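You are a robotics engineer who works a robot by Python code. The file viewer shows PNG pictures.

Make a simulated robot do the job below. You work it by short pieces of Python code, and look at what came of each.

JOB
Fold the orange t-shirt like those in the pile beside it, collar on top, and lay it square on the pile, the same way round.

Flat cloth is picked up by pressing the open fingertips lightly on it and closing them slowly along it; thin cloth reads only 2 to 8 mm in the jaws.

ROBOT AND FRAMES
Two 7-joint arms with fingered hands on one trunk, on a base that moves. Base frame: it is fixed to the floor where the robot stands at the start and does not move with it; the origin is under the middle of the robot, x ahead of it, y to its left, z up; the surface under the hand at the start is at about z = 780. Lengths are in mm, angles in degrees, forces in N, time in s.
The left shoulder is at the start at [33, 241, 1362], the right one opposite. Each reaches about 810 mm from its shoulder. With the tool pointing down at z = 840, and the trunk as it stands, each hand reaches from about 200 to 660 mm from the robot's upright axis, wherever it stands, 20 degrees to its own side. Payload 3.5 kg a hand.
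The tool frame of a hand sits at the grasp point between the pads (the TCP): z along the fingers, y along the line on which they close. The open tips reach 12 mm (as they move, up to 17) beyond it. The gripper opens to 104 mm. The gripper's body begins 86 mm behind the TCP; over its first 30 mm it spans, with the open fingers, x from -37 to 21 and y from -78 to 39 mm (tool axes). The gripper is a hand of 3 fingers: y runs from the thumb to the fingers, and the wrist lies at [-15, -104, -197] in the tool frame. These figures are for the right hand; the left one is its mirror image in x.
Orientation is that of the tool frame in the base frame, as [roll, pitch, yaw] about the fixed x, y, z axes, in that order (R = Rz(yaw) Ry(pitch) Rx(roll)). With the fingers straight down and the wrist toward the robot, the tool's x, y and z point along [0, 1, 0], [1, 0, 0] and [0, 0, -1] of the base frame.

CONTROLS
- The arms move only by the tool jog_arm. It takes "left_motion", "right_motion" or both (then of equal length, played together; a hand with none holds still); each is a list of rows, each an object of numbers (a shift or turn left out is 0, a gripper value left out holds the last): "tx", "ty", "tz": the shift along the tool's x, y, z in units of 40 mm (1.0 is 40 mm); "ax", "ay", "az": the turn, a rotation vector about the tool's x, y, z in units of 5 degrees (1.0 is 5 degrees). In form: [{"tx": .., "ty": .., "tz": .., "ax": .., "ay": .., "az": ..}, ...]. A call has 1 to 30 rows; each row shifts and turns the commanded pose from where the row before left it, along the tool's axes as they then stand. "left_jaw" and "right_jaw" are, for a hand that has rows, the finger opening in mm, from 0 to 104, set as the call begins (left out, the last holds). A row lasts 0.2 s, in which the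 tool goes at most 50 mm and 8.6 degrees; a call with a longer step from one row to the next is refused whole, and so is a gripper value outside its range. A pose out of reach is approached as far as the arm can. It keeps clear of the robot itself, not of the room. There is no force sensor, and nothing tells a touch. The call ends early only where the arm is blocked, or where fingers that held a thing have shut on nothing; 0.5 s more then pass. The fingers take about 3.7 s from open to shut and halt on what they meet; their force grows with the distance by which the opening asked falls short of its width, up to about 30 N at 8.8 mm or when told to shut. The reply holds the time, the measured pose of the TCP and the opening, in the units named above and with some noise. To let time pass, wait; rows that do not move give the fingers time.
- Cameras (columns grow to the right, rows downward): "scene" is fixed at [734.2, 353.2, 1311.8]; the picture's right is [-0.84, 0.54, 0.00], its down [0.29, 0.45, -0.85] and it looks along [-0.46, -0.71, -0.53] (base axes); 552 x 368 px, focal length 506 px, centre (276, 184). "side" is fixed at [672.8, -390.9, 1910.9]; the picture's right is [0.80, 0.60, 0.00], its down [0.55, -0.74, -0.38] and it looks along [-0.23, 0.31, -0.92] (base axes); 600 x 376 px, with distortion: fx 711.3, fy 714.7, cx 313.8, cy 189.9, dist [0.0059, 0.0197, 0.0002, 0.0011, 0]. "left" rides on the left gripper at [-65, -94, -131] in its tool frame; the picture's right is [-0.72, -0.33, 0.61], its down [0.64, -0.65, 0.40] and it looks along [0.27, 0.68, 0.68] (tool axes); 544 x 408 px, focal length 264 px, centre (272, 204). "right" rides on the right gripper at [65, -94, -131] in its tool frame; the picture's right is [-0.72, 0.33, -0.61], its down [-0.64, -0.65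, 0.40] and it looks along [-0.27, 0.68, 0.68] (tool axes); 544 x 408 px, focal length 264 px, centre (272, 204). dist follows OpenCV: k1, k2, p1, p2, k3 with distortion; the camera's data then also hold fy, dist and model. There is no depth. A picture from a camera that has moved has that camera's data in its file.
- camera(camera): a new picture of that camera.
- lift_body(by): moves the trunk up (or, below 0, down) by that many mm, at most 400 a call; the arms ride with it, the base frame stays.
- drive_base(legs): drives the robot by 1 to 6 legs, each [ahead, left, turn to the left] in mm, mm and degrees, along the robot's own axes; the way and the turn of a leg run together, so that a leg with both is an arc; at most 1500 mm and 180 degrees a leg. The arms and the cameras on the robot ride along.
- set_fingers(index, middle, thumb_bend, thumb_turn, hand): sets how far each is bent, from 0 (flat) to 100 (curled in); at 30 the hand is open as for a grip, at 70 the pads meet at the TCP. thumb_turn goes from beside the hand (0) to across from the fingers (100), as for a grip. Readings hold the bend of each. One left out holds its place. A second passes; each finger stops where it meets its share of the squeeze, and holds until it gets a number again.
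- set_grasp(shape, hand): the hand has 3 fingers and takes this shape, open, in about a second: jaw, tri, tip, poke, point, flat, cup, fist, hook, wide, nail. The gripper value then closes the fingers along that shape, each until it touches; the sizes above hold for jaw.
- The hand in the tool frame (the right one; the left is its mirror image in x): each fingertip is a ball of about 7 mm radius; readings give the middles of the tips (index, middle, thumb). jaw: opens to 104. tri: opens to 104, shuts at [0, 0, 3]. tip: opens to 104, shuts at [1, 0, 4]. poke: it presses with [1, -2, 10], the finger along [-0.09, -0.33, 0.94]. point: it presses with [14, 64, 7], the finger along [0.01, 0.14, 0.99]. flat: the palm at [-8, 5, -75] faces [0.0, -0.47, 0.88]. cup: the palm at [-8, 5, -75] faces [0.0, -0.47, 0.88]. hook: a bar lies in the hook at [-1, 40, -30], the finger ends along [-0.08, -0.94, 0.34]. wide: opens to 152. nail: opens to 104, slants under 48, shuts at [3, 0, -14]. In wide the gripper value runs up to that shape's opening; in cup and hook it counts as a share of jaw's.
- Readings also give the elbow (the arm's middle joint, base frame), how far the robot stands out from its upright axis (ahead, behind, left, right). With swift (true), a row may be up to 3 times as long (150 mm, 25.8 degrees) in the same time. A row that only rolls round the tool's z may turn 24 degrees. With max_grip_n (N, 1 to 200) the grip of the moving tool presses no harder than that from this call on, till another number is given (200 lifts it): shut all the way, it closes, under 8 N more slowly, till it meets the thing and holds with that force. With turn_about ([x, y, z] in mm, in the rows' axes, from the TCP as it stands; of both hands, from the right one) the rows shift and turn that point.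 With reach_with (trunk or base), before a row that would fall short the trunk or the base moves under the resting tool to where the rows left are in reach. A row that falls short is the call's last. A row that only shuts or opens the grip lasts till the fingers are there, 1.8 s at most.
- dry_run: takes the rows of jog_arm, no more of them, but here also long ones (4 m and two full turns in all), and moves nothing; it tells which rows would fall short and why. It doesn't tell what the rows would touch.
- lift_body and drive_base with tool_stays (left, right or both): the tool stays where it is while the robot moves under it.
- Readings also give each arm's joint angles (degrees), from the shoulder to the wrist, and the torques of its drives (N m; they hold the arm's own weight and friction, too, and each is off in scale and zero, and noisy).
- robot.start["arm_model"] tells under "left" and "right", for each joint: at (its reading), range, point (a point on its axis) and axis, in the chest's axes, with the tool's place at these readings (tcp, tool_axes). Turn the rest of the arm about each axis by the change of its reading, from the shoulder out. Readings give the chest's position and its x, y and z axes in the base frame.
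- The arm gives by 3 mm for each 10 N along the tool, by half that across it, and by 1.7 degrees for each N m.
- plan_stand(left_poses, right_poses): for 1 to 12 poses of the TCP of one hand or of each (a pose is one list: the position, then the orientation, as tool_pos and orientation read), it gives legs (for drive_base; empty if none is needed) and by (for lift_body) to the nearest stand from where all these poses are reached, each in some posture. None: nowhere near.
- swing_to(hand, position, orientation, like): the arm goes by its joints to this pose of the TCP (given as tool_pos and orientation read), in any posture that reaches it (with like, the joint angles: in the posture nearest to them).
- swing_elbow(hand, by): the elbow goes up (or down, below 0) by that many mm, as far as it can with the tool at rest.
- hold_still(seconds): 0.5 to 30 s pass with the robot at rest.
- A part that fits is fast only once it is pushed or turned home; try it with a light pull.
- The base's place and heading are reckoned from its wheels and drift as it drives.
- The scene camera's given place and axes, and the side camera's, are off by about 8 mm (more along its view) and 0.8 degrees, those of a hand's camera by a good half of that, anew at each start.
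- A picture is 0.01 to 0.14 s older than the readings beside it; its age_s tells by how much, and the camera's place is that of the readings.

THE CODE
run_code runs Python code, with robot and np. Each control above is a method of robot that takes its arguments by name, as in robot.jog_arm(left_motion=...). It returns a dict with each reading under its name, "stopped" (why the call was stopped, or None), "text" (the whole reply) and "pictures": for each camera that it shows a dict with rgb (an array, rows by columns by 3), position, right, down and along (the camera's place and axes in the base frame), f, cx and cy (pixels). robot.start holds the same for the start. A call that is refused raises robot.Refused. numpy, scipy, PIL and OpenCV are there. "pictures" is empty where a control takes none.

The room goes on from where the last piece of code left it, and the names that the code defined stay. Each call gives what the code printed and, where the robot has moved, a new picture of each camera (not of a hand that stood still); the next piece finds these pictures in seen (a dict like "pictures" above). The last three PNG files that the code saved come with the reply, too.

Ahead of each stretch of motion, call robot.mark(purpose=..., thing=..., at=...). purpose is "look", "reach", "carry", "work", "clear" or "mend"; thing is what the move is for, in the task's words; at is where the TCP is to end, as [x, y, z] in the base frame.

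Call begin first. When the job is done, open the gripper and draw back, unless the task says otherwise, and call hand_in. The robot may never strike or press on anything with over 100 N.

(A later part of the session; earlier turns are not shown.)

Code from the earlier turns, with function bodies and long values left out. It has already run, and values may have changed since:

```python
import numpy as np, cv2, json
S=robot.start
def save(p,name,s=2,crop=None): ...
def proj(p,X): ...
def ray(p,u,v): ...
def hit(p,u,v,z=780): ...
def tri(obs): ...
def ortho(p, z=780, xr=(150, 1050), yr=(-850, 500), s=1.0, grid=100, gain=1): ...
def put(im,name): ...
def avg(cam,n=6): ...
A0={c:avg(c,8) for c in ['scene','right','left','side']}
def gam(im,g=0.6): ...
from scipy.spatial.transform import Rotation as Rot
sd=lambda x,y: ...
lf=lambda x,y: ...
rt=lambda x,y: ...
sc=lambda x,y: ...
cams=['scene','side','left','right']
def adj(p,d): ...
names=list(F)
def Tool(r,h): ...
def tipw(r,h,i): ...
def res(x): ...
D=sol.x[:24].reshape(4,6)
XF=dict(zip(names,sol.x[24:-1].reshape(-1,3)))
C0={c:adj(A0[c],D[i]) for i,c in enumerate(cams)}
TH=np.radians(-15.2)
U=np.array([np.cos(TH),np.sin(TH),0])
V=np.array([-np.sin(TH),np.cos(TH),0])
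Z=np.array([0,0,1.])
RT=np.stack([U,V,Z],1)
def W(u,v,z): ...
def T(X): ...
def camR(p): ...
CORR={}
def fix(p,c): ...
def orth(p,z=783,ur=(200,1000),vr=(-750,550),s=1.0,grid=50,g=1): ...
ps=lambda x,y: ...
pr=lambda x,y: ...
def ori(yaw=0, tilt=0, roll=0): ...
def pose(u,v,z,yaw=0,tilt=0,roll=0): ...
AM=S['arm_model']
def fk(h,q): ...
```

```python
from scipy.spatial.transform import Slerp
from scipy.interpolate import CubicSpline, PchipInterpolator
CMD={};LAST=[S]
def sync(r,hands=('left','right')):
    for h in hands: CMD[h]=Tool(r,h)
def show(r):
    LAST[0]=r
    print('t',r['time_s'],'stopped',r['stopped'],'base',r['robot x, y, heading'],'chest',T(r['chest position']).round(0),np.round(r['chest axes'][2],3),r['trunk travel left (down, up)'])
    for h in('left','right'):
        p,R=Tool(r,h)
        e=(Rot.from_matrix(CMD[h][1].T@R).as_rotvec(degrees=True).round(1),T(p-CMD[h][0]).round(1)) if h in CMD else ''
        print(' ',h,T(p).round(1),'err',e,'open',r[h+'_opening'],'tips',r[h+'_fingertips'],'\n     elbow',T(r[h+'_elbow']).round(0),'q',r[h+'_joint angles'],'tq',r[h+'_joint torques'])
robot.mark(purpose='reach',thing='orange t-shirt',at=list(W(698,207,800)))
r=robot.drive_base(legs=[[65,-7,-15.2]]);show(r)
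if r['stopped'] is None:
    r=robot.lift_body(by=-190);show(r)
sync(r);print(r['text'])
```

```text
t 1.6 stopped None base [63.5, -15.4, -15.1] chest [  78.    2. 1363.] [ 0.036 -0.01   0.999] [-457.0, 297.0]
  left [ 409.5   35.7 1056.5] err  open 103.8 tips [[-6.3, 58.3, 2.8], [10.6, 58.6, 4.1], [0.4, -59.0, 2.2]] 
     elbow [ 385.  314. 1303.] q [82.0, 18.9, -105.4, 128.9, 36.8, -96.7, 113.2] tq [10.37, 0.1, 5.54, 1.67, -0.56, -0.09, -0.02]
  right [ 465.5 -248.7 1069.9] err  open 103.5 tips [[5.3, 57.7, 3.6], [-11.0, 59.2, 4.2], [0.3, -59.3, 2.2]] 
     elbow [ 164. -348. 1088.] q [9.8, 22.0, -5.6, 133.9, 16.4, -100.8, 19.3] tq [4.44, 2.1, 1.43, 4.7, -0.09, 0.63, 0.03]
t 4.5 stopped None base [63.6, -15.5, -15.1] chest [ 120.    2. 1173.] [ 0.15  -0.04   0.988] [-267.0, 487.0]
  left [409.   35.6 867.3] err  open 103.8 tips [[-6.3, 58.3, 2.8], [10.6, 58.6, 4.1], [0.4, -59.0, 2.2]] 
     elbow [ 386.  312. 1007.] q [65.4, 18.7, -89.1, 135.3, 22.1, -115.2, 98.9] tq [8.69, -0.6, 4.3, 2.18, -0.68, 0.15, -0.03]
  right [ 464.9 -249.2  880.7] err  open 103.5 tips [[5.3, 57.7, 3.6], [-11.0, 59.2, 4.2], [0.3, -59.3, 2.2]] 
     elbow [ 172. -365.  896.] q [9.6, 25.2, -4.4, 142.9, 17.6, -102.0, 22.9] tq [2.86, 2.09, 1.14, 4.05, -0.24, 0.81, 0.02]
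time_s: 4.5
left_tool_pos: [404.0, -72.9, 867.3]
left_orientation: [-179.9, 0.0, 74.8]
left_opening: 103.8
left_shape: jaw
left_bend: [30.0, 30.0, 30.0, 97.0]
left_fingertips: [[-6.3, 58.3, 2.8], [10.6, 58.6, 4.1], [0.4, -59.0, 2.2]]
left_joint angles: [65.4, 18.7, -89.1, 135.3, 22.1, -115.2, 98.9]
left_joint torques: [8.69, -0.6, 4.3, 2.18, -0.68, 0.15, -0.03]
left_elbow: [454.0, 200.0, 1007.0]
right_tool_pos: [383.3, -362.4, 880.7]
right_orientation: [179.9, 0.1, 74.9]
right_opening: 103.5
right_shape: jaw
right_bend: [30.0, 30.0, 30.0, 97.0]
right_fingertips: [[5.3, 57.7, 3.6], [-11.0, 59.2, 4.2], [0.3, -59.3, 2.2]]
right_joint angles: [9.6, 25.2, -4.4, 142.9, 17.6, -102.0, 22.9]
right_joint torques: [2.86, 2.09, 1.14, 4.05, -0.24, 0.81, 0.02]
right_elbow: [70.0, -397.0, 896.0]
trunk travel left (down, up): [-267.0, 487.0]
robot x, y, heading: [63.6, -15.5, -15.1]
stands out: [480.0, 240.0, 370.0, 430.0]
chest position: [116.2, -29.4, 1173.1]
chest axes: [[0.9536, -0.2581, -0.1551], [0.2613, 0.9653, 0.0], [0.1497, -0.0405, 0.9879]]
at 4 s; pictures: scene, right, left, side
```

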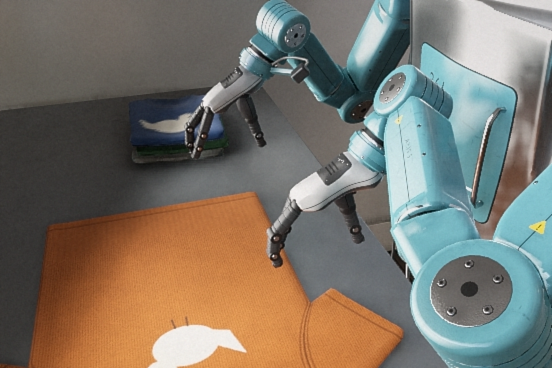

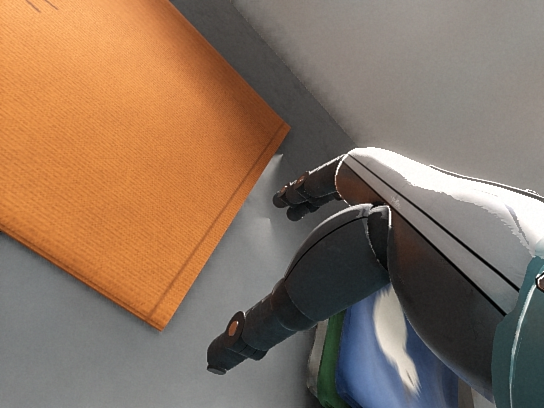

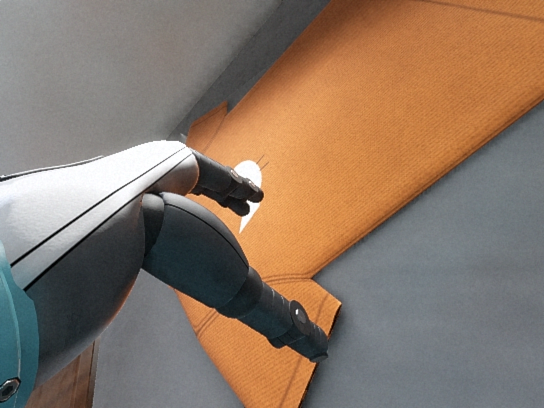

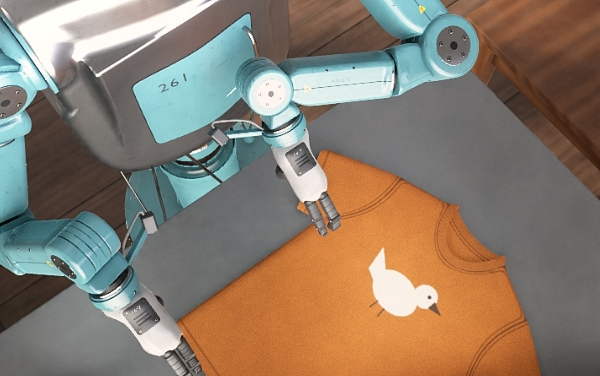

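```python
A1={c:fix(avg(c,4),c) for c in ['right','left']}
for c,ns in(('right',['hemN','hemF','leg1','leg2']),('left',['pitN','slN1','tail','leg1','slF1'])):
    im=cv2.resize(np.clip(A1[c]['rgb'],0,255).astype(np.uint8),None,fx=3,fy=3,interpolation=cv2.INTER_CUBIC)
    for n in ns:
        q=proj(A1[c],XF[n])*3;cv2.circle(im,(int(q[0]),int(q[1])),4,(0,255,0),1)
    put(im,c+'.png')
def rows(h,path,start=None):
    p,R=start if start is not None else CMD[h];out=[]
    for q,Q in path:
        t=R.T@(q-p)/40;a=Rot.from_matrix(R.T@Q).as_rotvec(degrees=True)/5
        out.append(dict(tx=float(t[0]),ty=float(t[1]),tz=float(t[2]),ax=float(a[0]),ay=float(a[1]),az=float(a[2])));p,R=q,Q
    return out
def PZ(u,v,z,yaw=0,tilt=0,roll=0): return (W(u,v,z),ori(yaw,tilt,roll))
def ease(n,k=0.25):
    t=np.linspace(0,1,2001);w=np.minimum(1,np.minimum(t,1-t)/k);w=np.sin(w*np.pi/2);s=np.cumsum(w);s/=s[-1]
    return np.interp(np.arange(1,n+1)/n,t,s)
def spline(keys,n,ts=None,k=0.25):
    P=np.array([a for a,_ in keys])
    if ts is None:
        d=np.r_[0,np.cumsum(np.linalg.norm(np.diff(P,axis=0),axis=1)+1e-3)];ts=d/d[-1]
    cs=PchipInterpolator(ts,P);sl=Slerp(ts,Rot.from_matrix([b for _,b in keys]))
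    return [(cs(s),sl(min(s,1)).as_matrix()) for s in ease(n,k)]
def dry(L=None,R=None):
    kw={}
    if L is not None: kw['left_motion']=rows('left',L)
    if R is not None: kw['right_motion']=rows('right',R)
    print(robot.dry_run(**kw)['text'])
def go(L=None,R=None,lj=None,rj=None,**kw):
    if L is not None: kw['left_motion']=rows('left',L)
    if R is not None: kw['right_motion']=rows('right',R)
    if lj is not None: kw['left_jaw']=lj
    if rj is not None: kw['right_jaw']=rj
    r=robot.jog_arm(**kw)
    if L is not None: CMD['left']=L[-1]
    if R is not None: CMD['right']=R[-1]
    show(r)
    if r['stopped']: print(r['text'][:600])
    return r
def plan1(v): return [PZ(698,v,815),PZ(698,v,790),PZ(720,v,900,0,5),PZ(780,v,1050,0,15),PZ(815,v,1180,0,25),PZ(700,v,1050,0,25),PZ(550,v,920,0,25),PZ(400,v,800,0,25)]
dry(plan1(207),plan1(-212))
```

```text
every row is in reach
left fingertips at the last pose, as now bent (base frame): [[490.0, 75.0, 821.0], [496.0, 91.0, 821.0], [389.0, 109.0, 773.0]]
right fingertips at the last pose, as now bent (base frame): [[384.0, -317.0, 821.0], [381.0, -334.0, 821.0], [280.0, -295.0, 773.0]]
at 4 s; pictures: scene, side, right.png, left.png
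```

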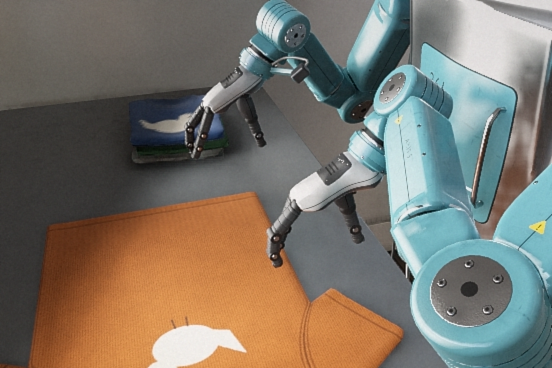

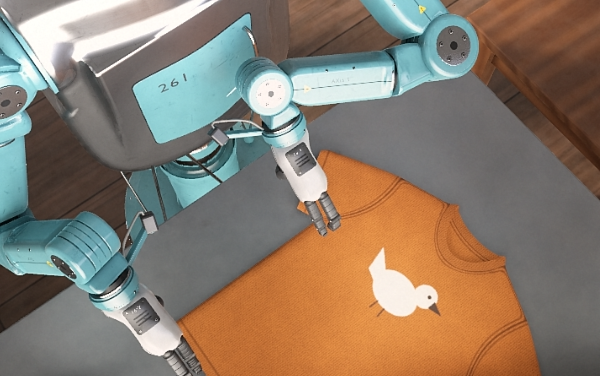

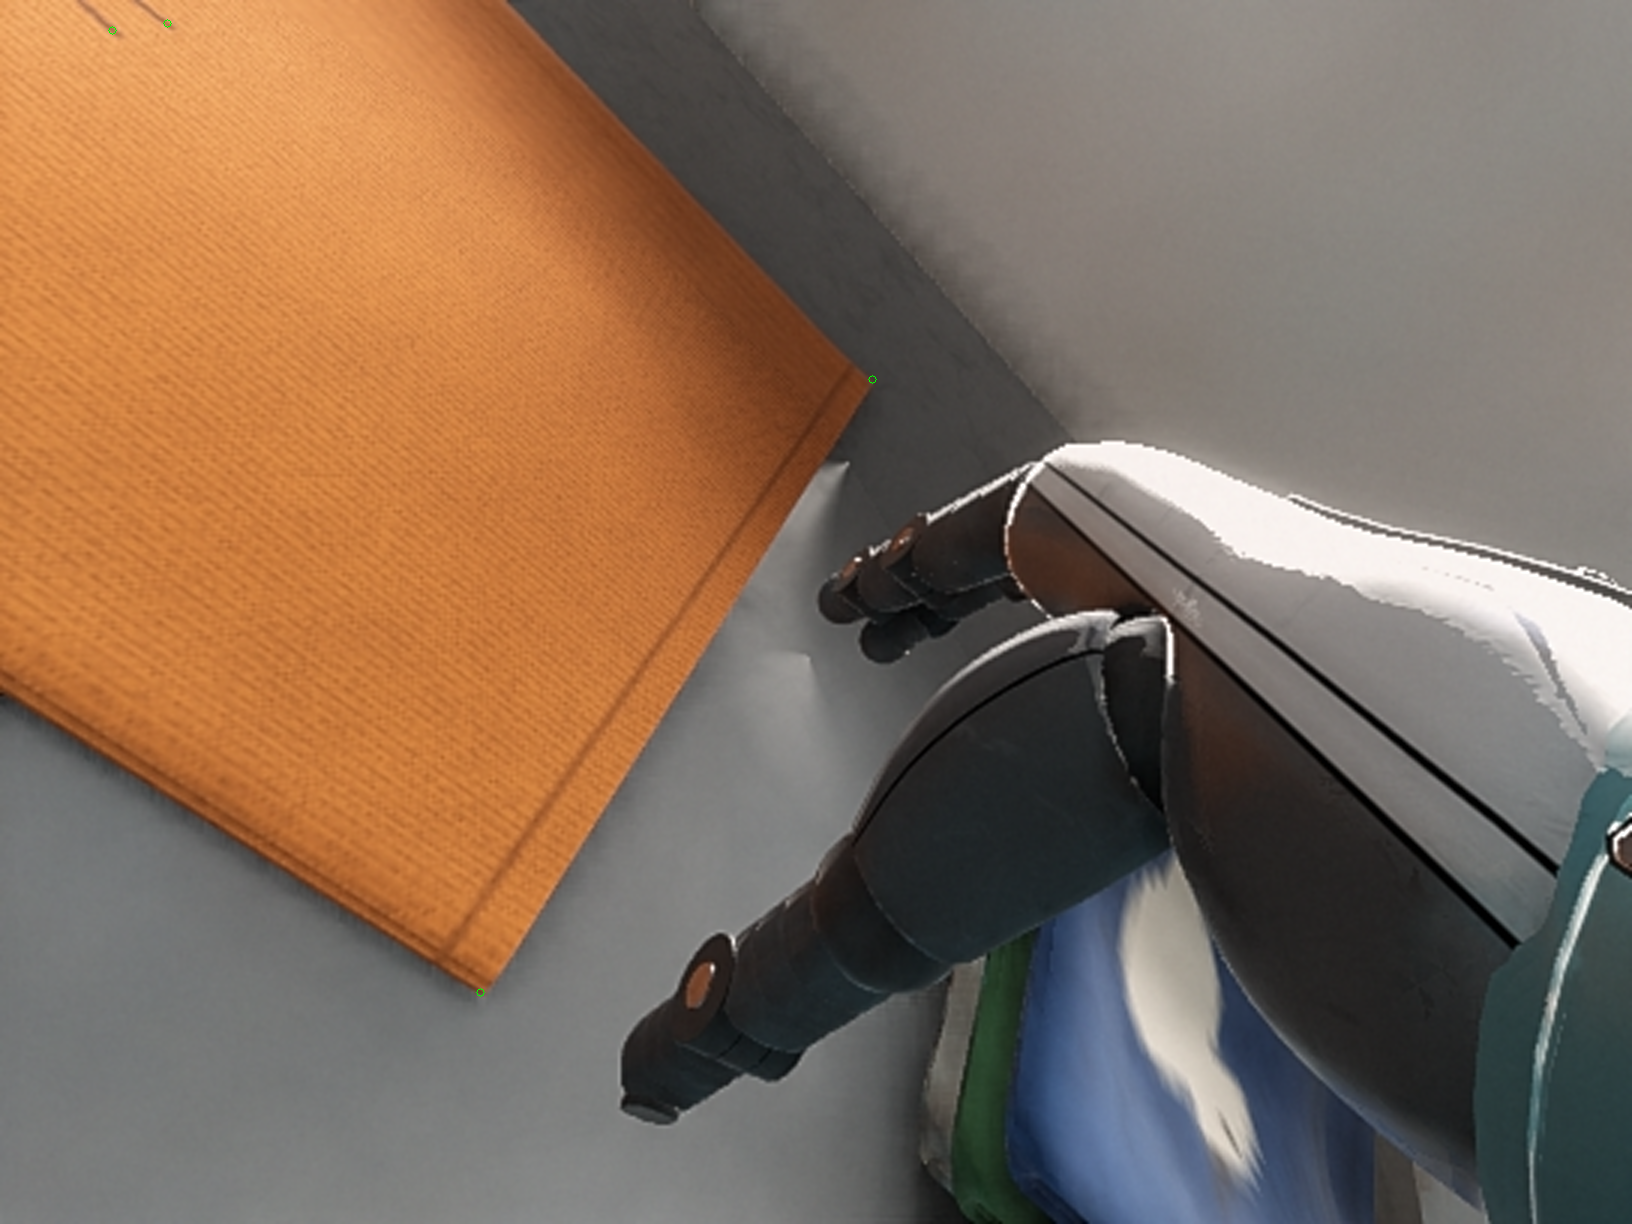

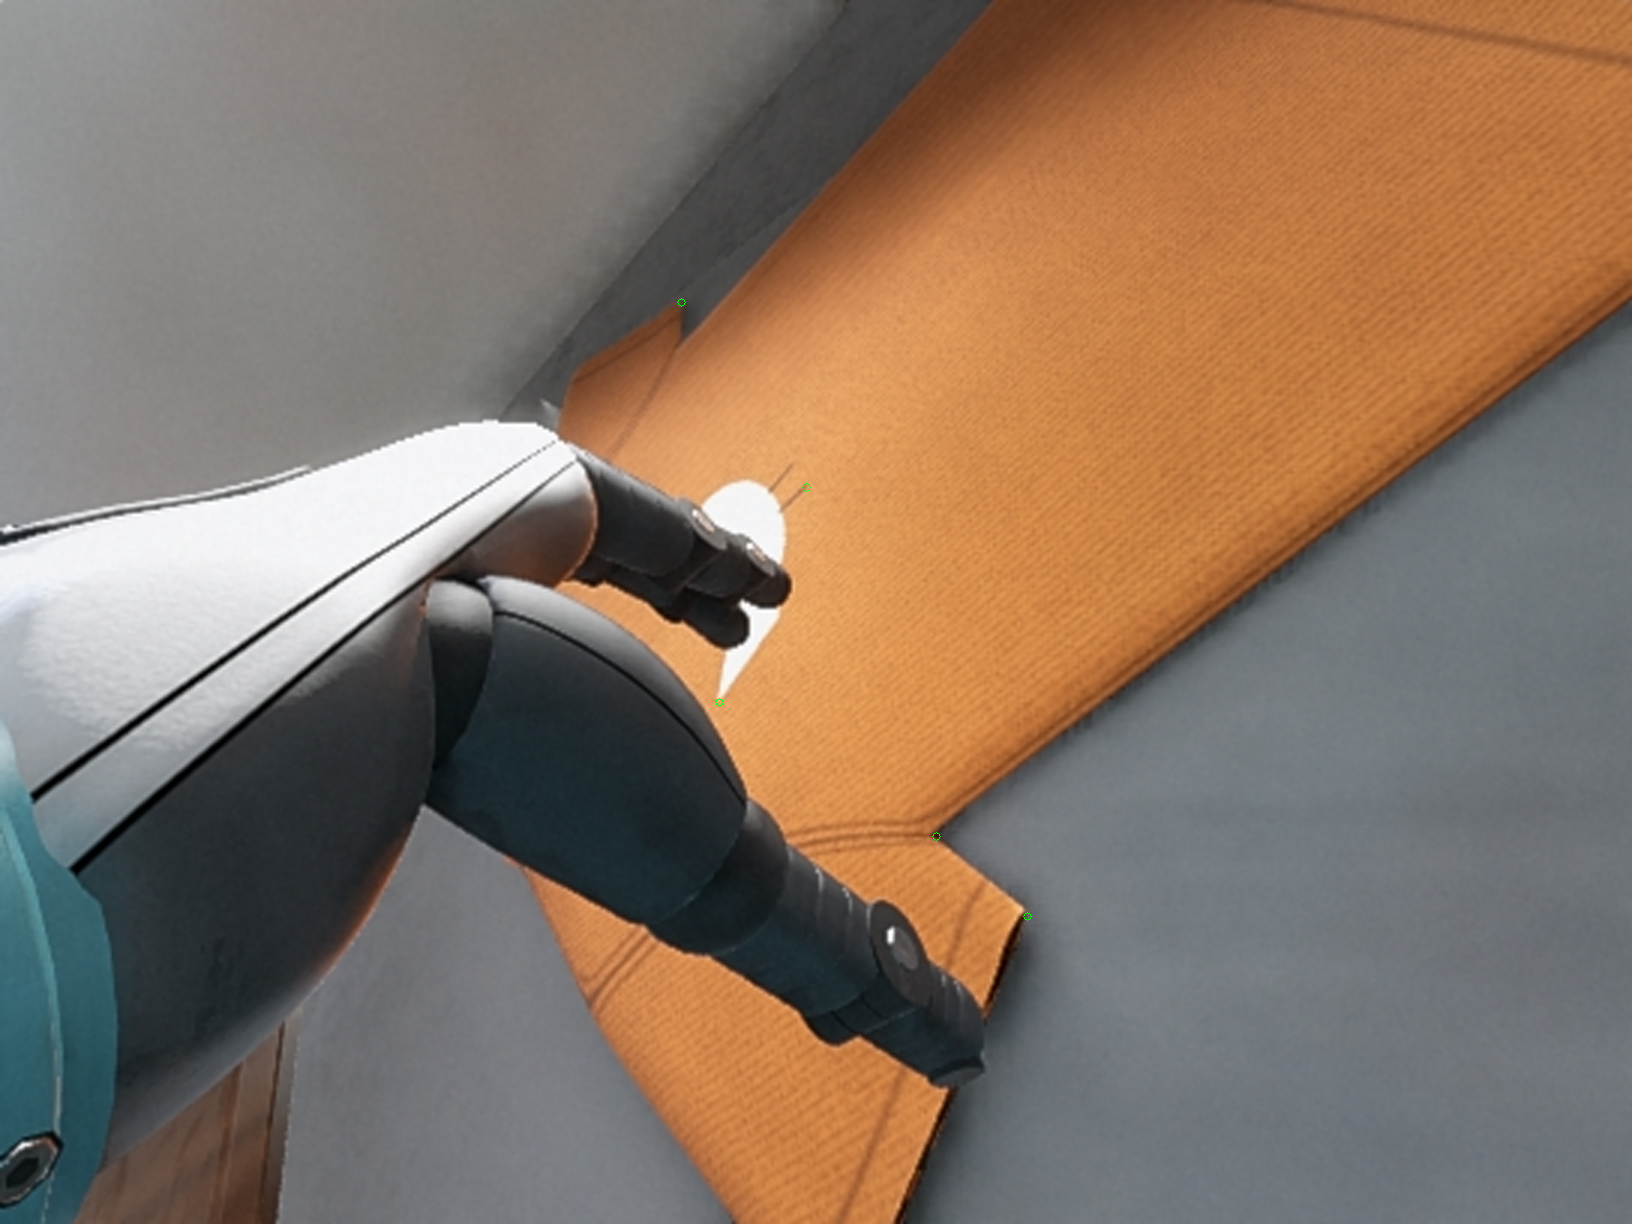

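```python
robot.mark(purpose='reach',thing='orange t-shirt',at=list(W(698,207,800)))
L=spline([CMD['left'],PZ(600,150,858),PZ(698,207,812)],12)
R=spline([CMD['right'],PZ(620,-225,862),PZ(698,-212,812)],12)
r=go(L,R,lj=60,rj=60)
```

```text
t 7.4 stopped None base [63.7, -15.5, -15.1] chest [ 120.    2. 1173.] [ 0.15  -0.041  0.988] [-267.0, 487.0]
  left [697.9 207.3 812. ] err (array([-0.1, -0.1, -0. ]), array([-0.1,  0.3,  0. ])) open 59.8 tips [[-5.7, 37.0, 4.2], [10.6, 37.3, 3.4], [-0.1, -38.3, 2.3]] 
     elbow [ 378.  394. 1059.] q [73.0, 35.3, -79.5, 80.0, 40.1, -56.9, 55.2] tq [13.3, 1.85, 5.85, 2.14, -0.5, 0.4, 0.03]
  right [ 697.8 -211.5  811. ] err (array([-0. ,  0. , -0.1]), array([-0.2,  0.5, -1. ])) open 60.0 tips [[6.2, 36.7, 3.6], [-11.2, 36.7, 4.0], [-0.7, -37.8, 2.1]] 
     elbow [ 330. -293.  940.] q [43.3, 12.1, -18.1, 80.1, 11.1, -74.0, 15.8] tq [7.87, 1.02, 1.52, 6.41, -0.06, 0.79, 0.06]
at 7 s; pictures: scene, right, left, side
```

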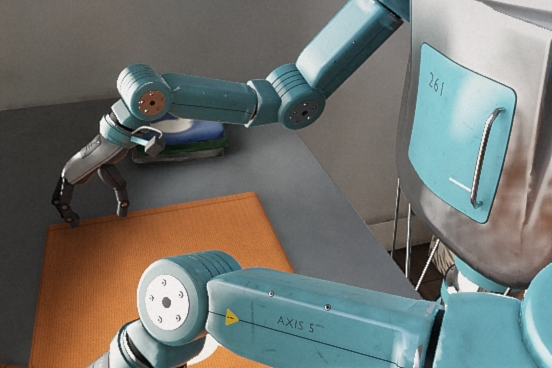

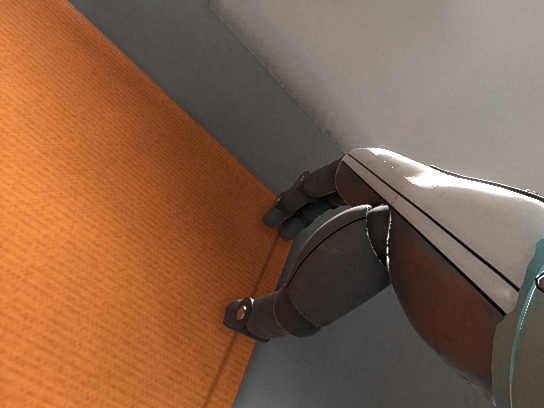

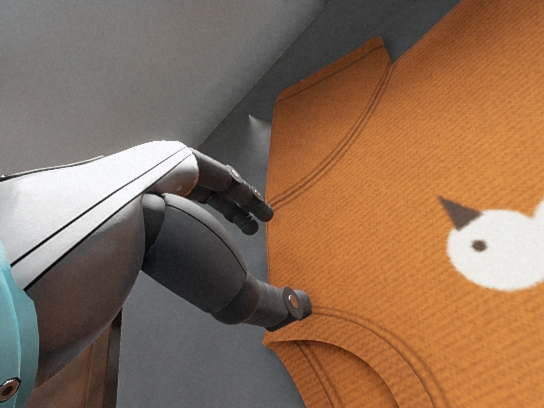

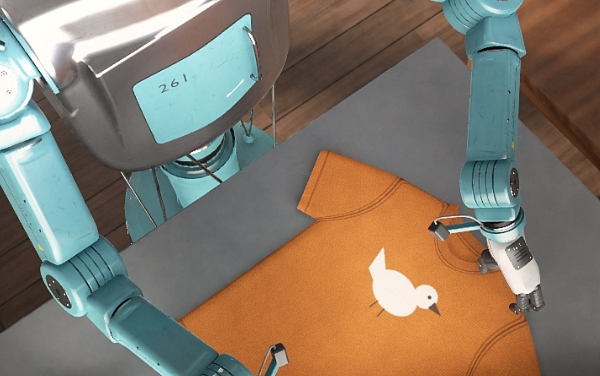

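```python
def jac(r,h):
    q=np.array(r[h+'_joint angles']);p0,R0,_=fk(h,q);J=np.zeros((3,7));Cx=np.array(r['chest axes']).T
    for i in range(7):
        d=q.copy();d[i]+=0.01;J[:,i]=RT.T@Cx@(fk(h,d)[0]-p0)/np.radians(0.01)/1000
    return J
def force(r,r0,h):
    dt=np.array(r[h+'_joint torques'])-np.array(r0[h+'_joint torques'])
    return -np.linalg.lstsq(jac(r,h).T,dt,rcond=None)[0].round(1)
r0=r
L=spline([CMD['left'],PZ(698,207,791.5,0,1)],5)
R=spline([CMD['right'],PZ(698,-212,792,0,1)],5)
r=go(L,R)
print([force(r,r0,h) for h in('left','right')])
save(r['pictures']['left'],'a.png',4,(170,130,400,370)) if r['pictures'] else None
save(r['pictures']['right'],'b.png',4,(170,130,400,370)) if r['pictures'] else None
```

```text
t 8.6 stopped None base [63.7, -15.5, -15.1] chest [ 120.    2. 1173.] [ 0.15  -0.04   0.988] [-267.0, 487.0]
  left [698.5 207.5 793.4] err (array([-0.3,  0.1,  0. ]), array([0.5, 0.5, 1.9])) open 60.0 tips [[-5.7, 37.0, 4.2], [10.6, 37.3, 3.4], [-0.1, -38.3, 2.3]] 
     elbow [ 375.  390. 1049.] q [70.7, 34.5, -79.7, 78.4, 36.7, -54.3, 56.8] tq [11.39, 0.87, 5.13, 1.09, -0.38, 0.32, -0.08]
  right [ 698.5 -211.6  793.4] err (array([ 0.2,  0.3, -0.1]), array([0.5, 0.4, 1.4])) open 60.0 tips [[6.2, 36.7, 3.6], [-11.2, 36.7, 4.0], [-0.7, -37.8, 2.1]] 
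     elbow [ 325. -292.  935.] q [41.9, 11.9, -18.2, 78.1, 10.7, -70.0, 15.9] tq [6.82, 0.19, 1.2, 4.32, -0.02, 0.44, -0.01]
[array([-5.1,  1.6,  6.7]), array([-4.9, -1.1,  6. ])]
at 9 s; pictures: scene, right, left, side
```

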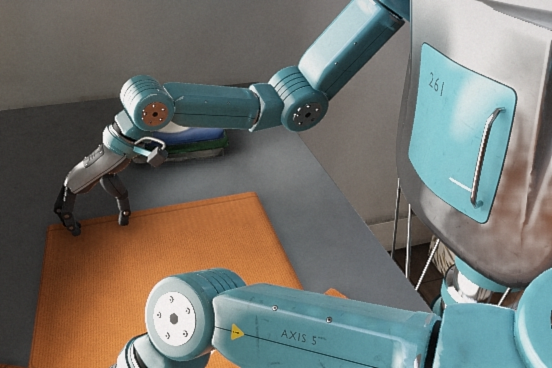

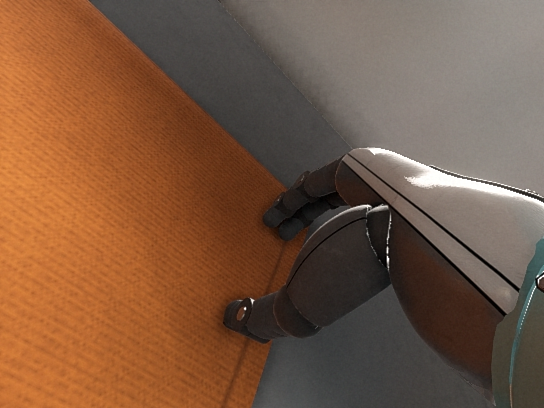

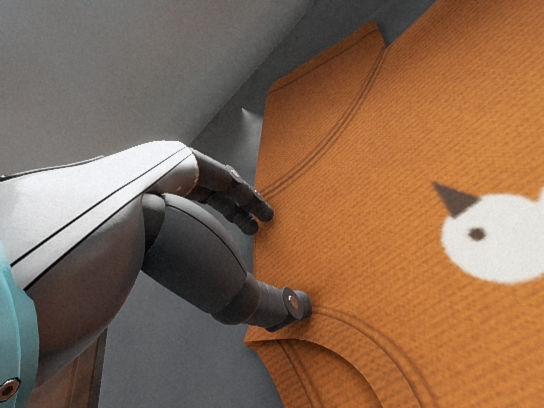

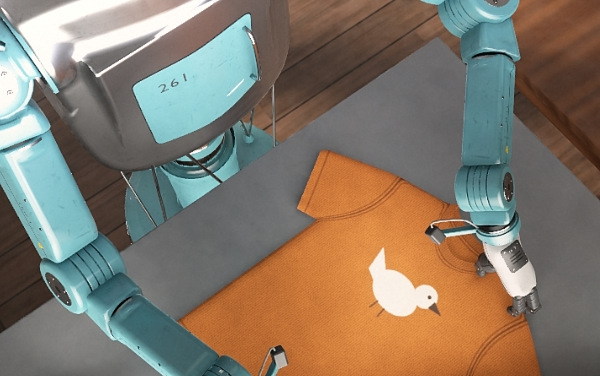

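```python
robot.mark(purpose='work',thing='orange t-shirt',at=list(W(698,207,793)))
r=go([CMD['left']]*12,[CMD['right']]*12,lj=0,rj=0)
print([force(r,r0,h) for h in('left','right')])
def views(n=3):
    return {c:fix(avg(c,n),c) for c in cams}
B=views()
save(gam(B['left']['rgb'],.7),'a.png',4,(150,60,450,400))
save(gam(B['right']['rgb'],.7),'b.png',4,(100,80,400,400))
save(gam(B['scene']['rgb'],.7),'c.png',8,(20,150,200,290))
```

```text
t 13.7 stopped None base [63.7, -15.5, -15.1] chest [ 119.    2. 1173.] [ 0.149 -0.04   0.988] [-267.0, 487.0]
  left [698.4 206.9 793.9] err (array([-0.4,  0.1,  0. ]), array([ 0.4, -0.1,  2.4])) open 0.0 tips [[-6.3, 0.9, 3.3], [10.4, 2.4, 4.2], [1.4, -13.7, 2.2]] 
     elbow [ 375.  391. 1049.] q [70.7, 34.5, -79.7, 78.5, 36.6, -54.4, 56.8] tq [11.51, 1.64, 4.04, 1.38, -0.24, 0.15, -0.05]
  right [ 698.4 -211.1  793.7] err (array([ 0.3,  0.3, -0.1]), array([0.4, 0.9, 1.7])) open 0.0 tips [[6.0, 2.3, 3.4], [-11.0, 0.0, 2.6], [1.1, -13.2, 3.7]] 
     elbow [ 325. -292.  936.] q [42.0, 11.9, -18.2, 78.1, 10.7, -70.1, 15.9] tq [6.29, 0.52, 0.94, 4.07, -0.03, 0.4, 0.05]
[array([-1.6,  0.3,  5. ]), array([-4.6, -0.8,  6.7])]
at 15 s; pictures: scene, right, left, side, a.png, b.png, c.png
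```

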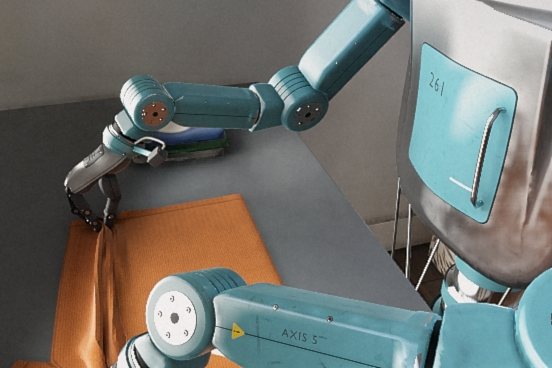

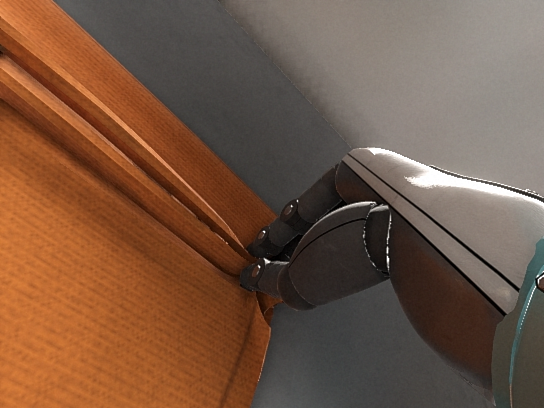

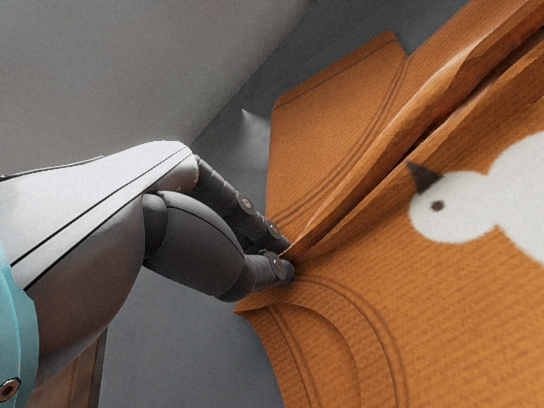

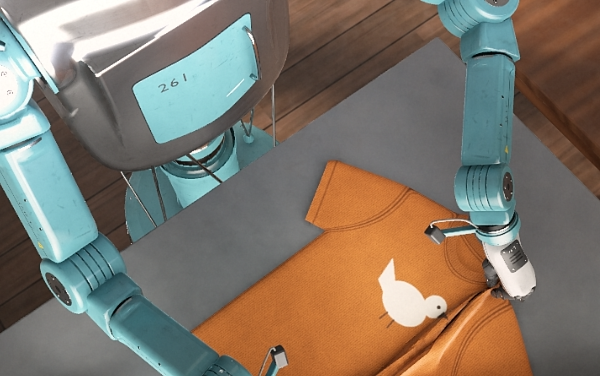

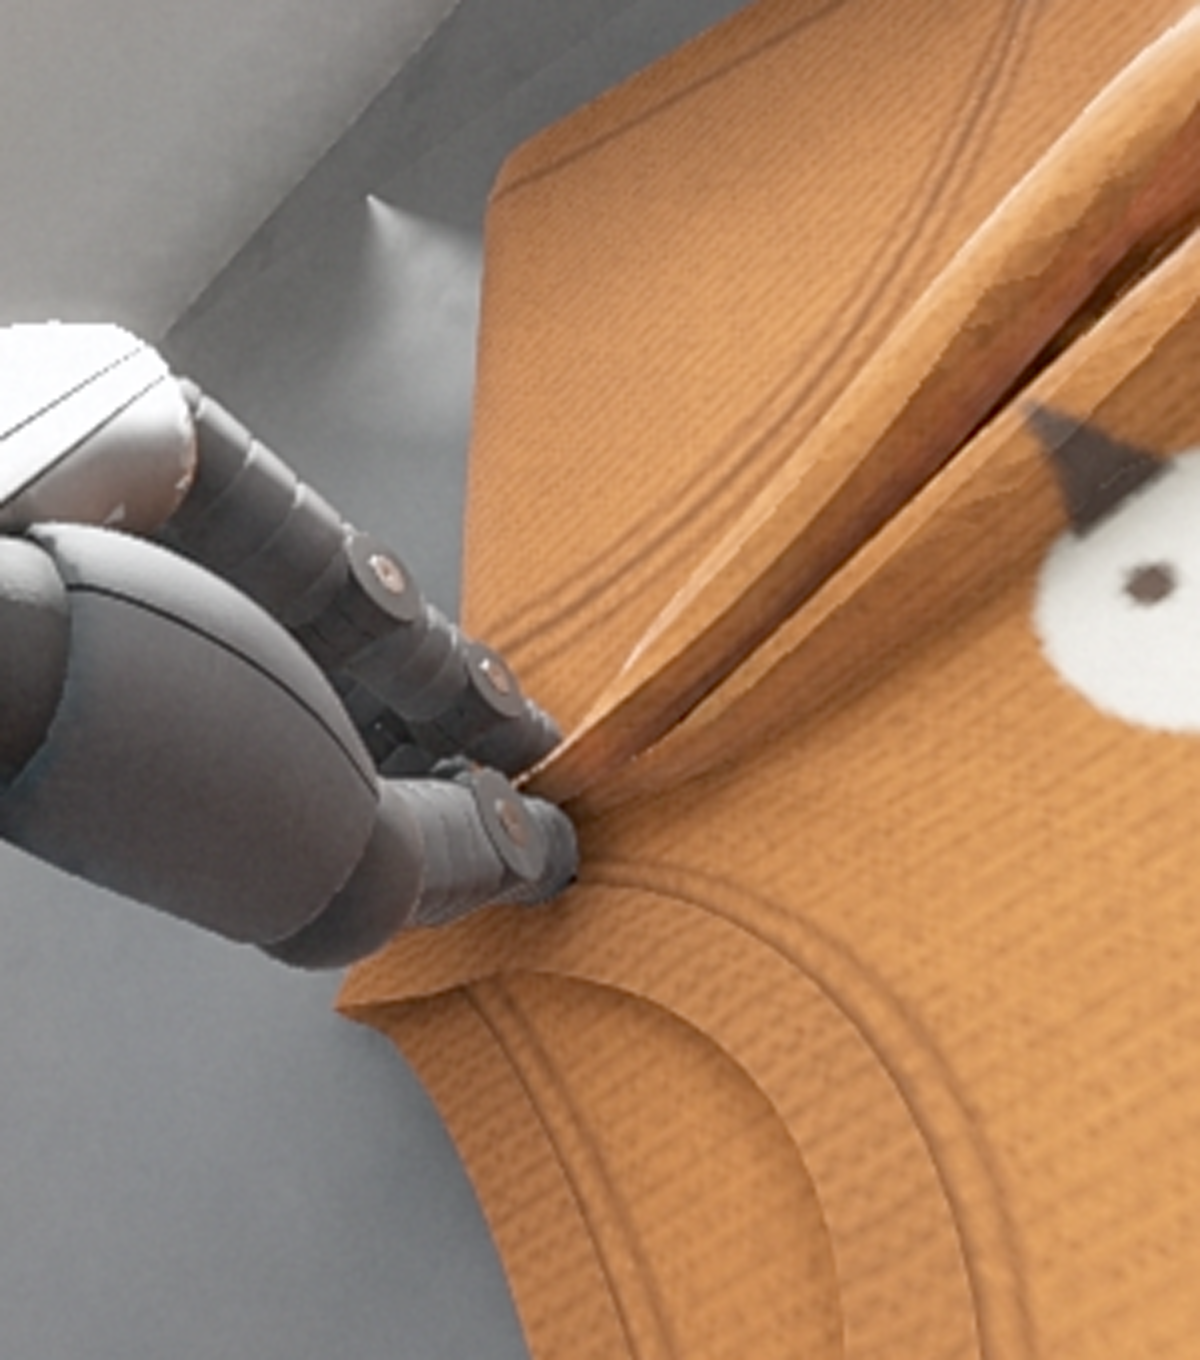

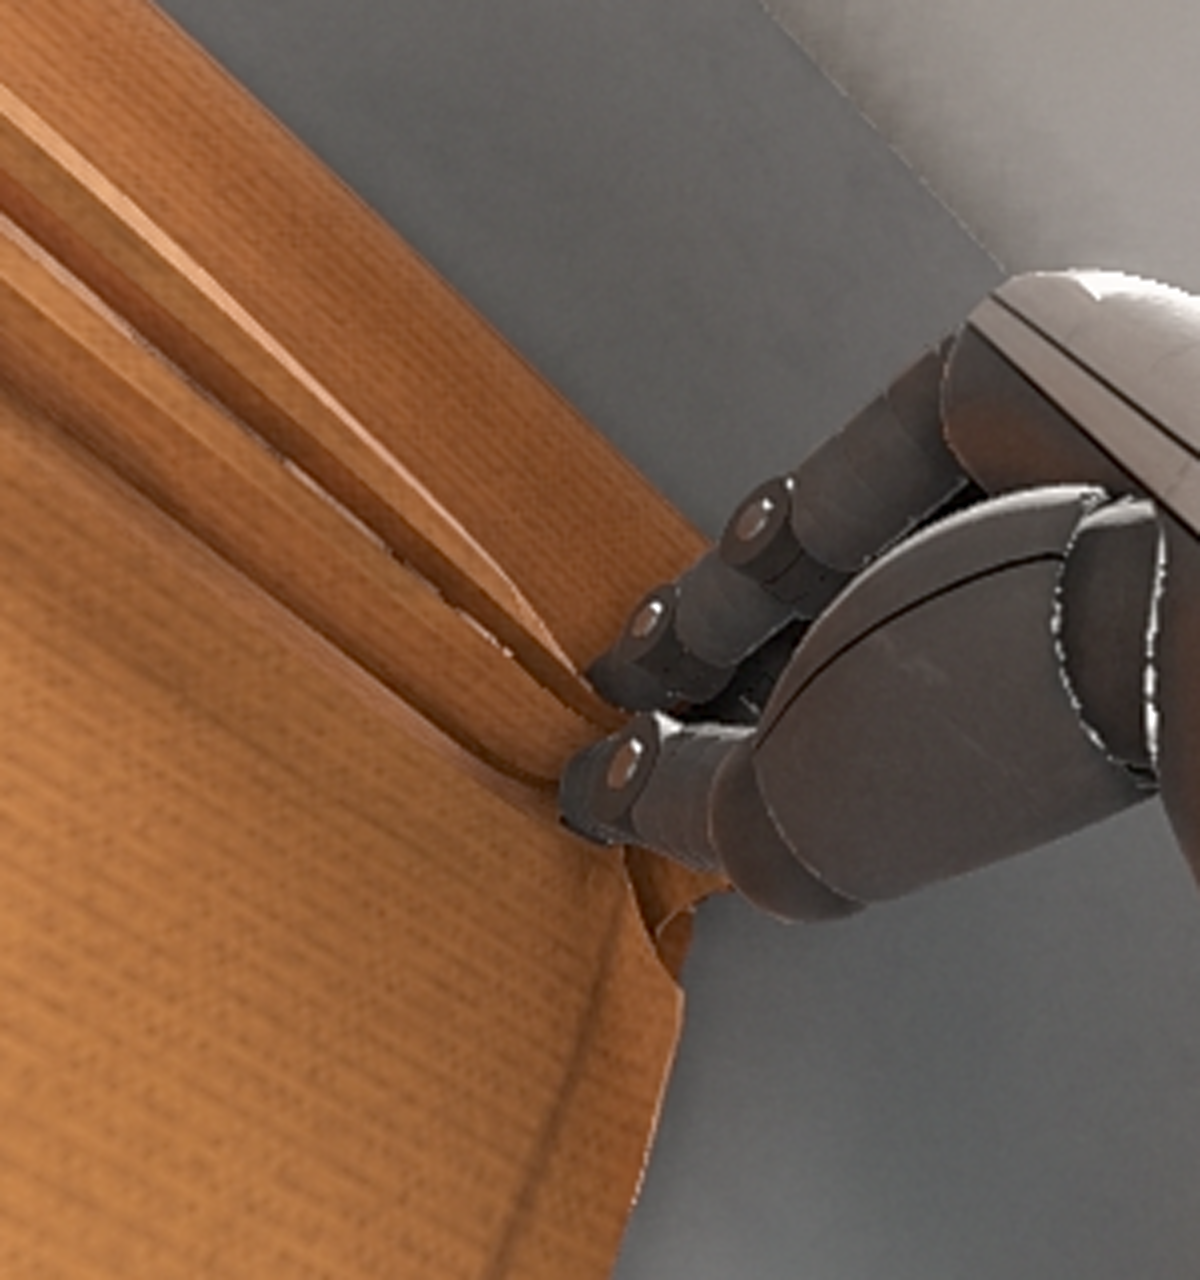

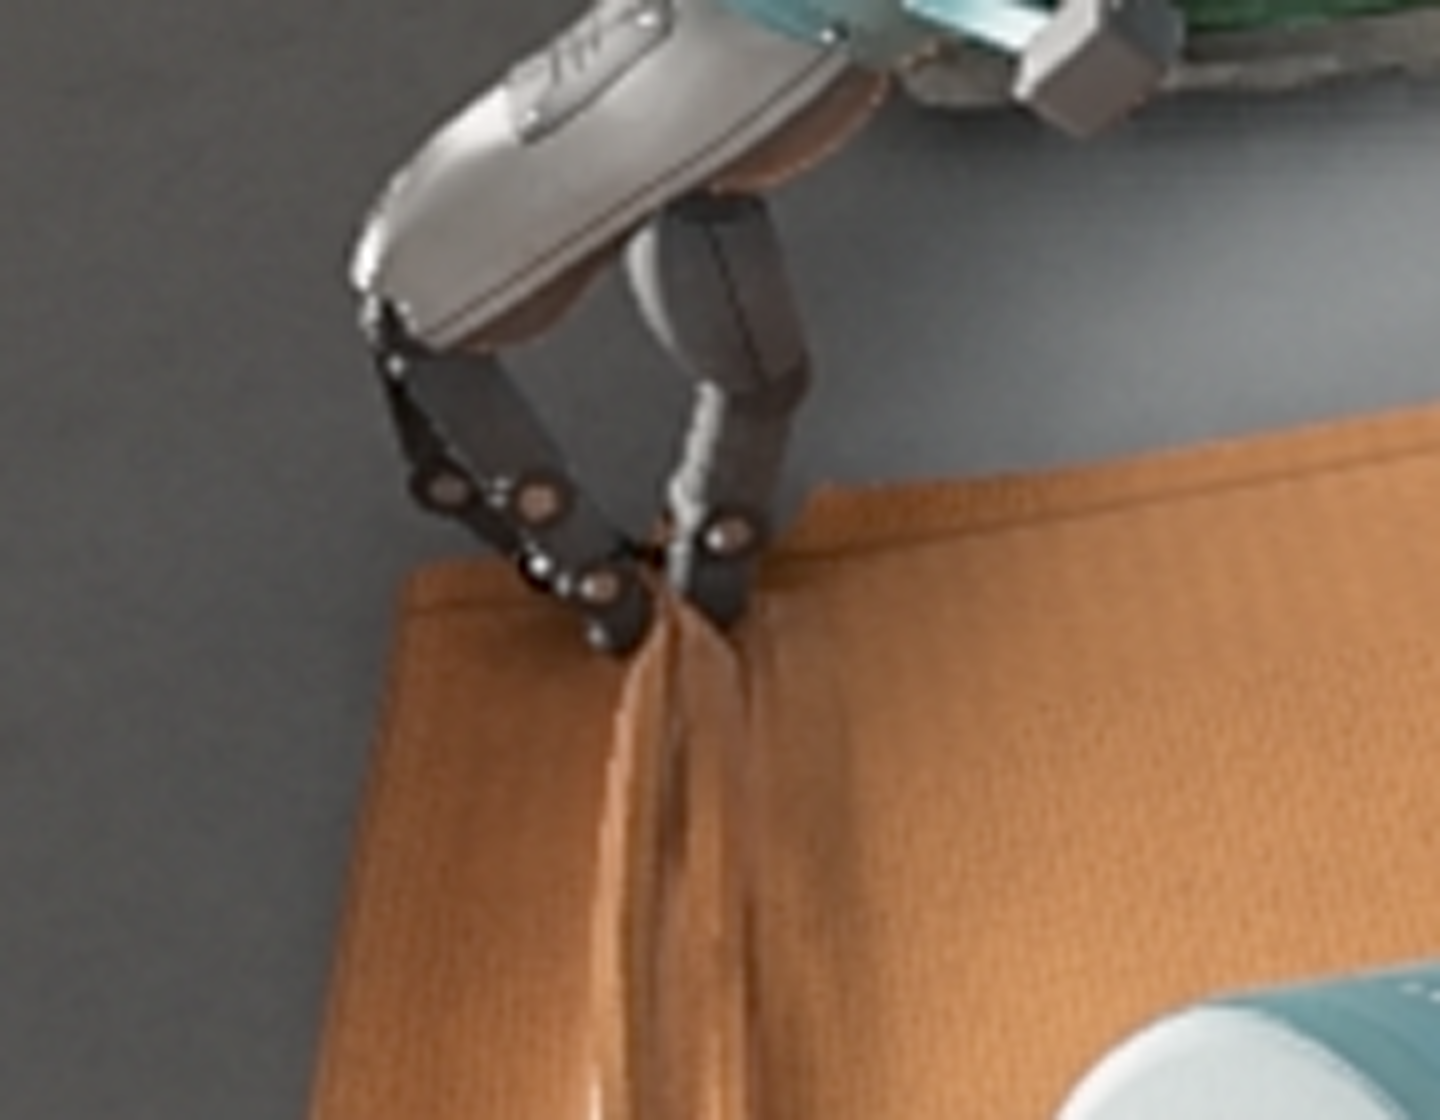

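```python
robot.mark(purpose='work',thing='orange t-shirt',at=list(W(815,207,1180)))
L=spline([CMD['left'],PZ(700,208,830,0,2),PZ(720,209,920,0,6)],8)
R=spline([CMD['right'],PZ(700,-213,830,0,2),PZ(720,-214,920,0,6)],8)
r=go(L,R)
B=views(2)
save(gam(B['left']['rgb'],.7),'a.png',2.5)
save(gam(B['right']['rgb'],.7),'b.png',2.5)
save(gam(B['scene']['rgb'],.7),'c.png',4,(0,60,330,368))
```

```text
t 17.0 stopped None base [63.7, -15.5, -15.1] chest [ 120.    2. 1173.] [ 0.15  -0.041  0.988] [-267.0, 487.0]
  left [719.8 209.2 919.8] err (array([-0.1, -0.2, -0.2]), array([-0.2,  0.2, -0.2])) open 0.0 tips [[-6.1, 0.7, 3.3], [10.4, 2.4, 4.2], [-0.2, -13.7, 2.4]] 
     elbow [ 383.  408. 1099.] q [81.0, 38.2, -75.1, 87.1, 42.5, -64.3, 53.9] tq [14.26, 1.8, 6.01, 1.01, -0.52, 0.45, -0.07]
  right [ 720.2 -213.5  919.1] err (array([ 0.4, -0.1, -0. ]), array([ 0.2,  0.5, -0.9])) open 0.0 tips [[7.1, 2.2, 4.7], [-11.0, 0.0, 2.6], [1.5, -12.9, 2.6]] 
     elbow [ 361. -296.  971.] q [51.6, 12.5, -16.5, 86.7, 12.0, -83.3, 15.4] tq [8.6, 0.4, 1.65, 5.85, -0.24, 0.86, 0.06]
at 17 s; pictures: scene, right, left, side, a.png, b.png, c.png
```

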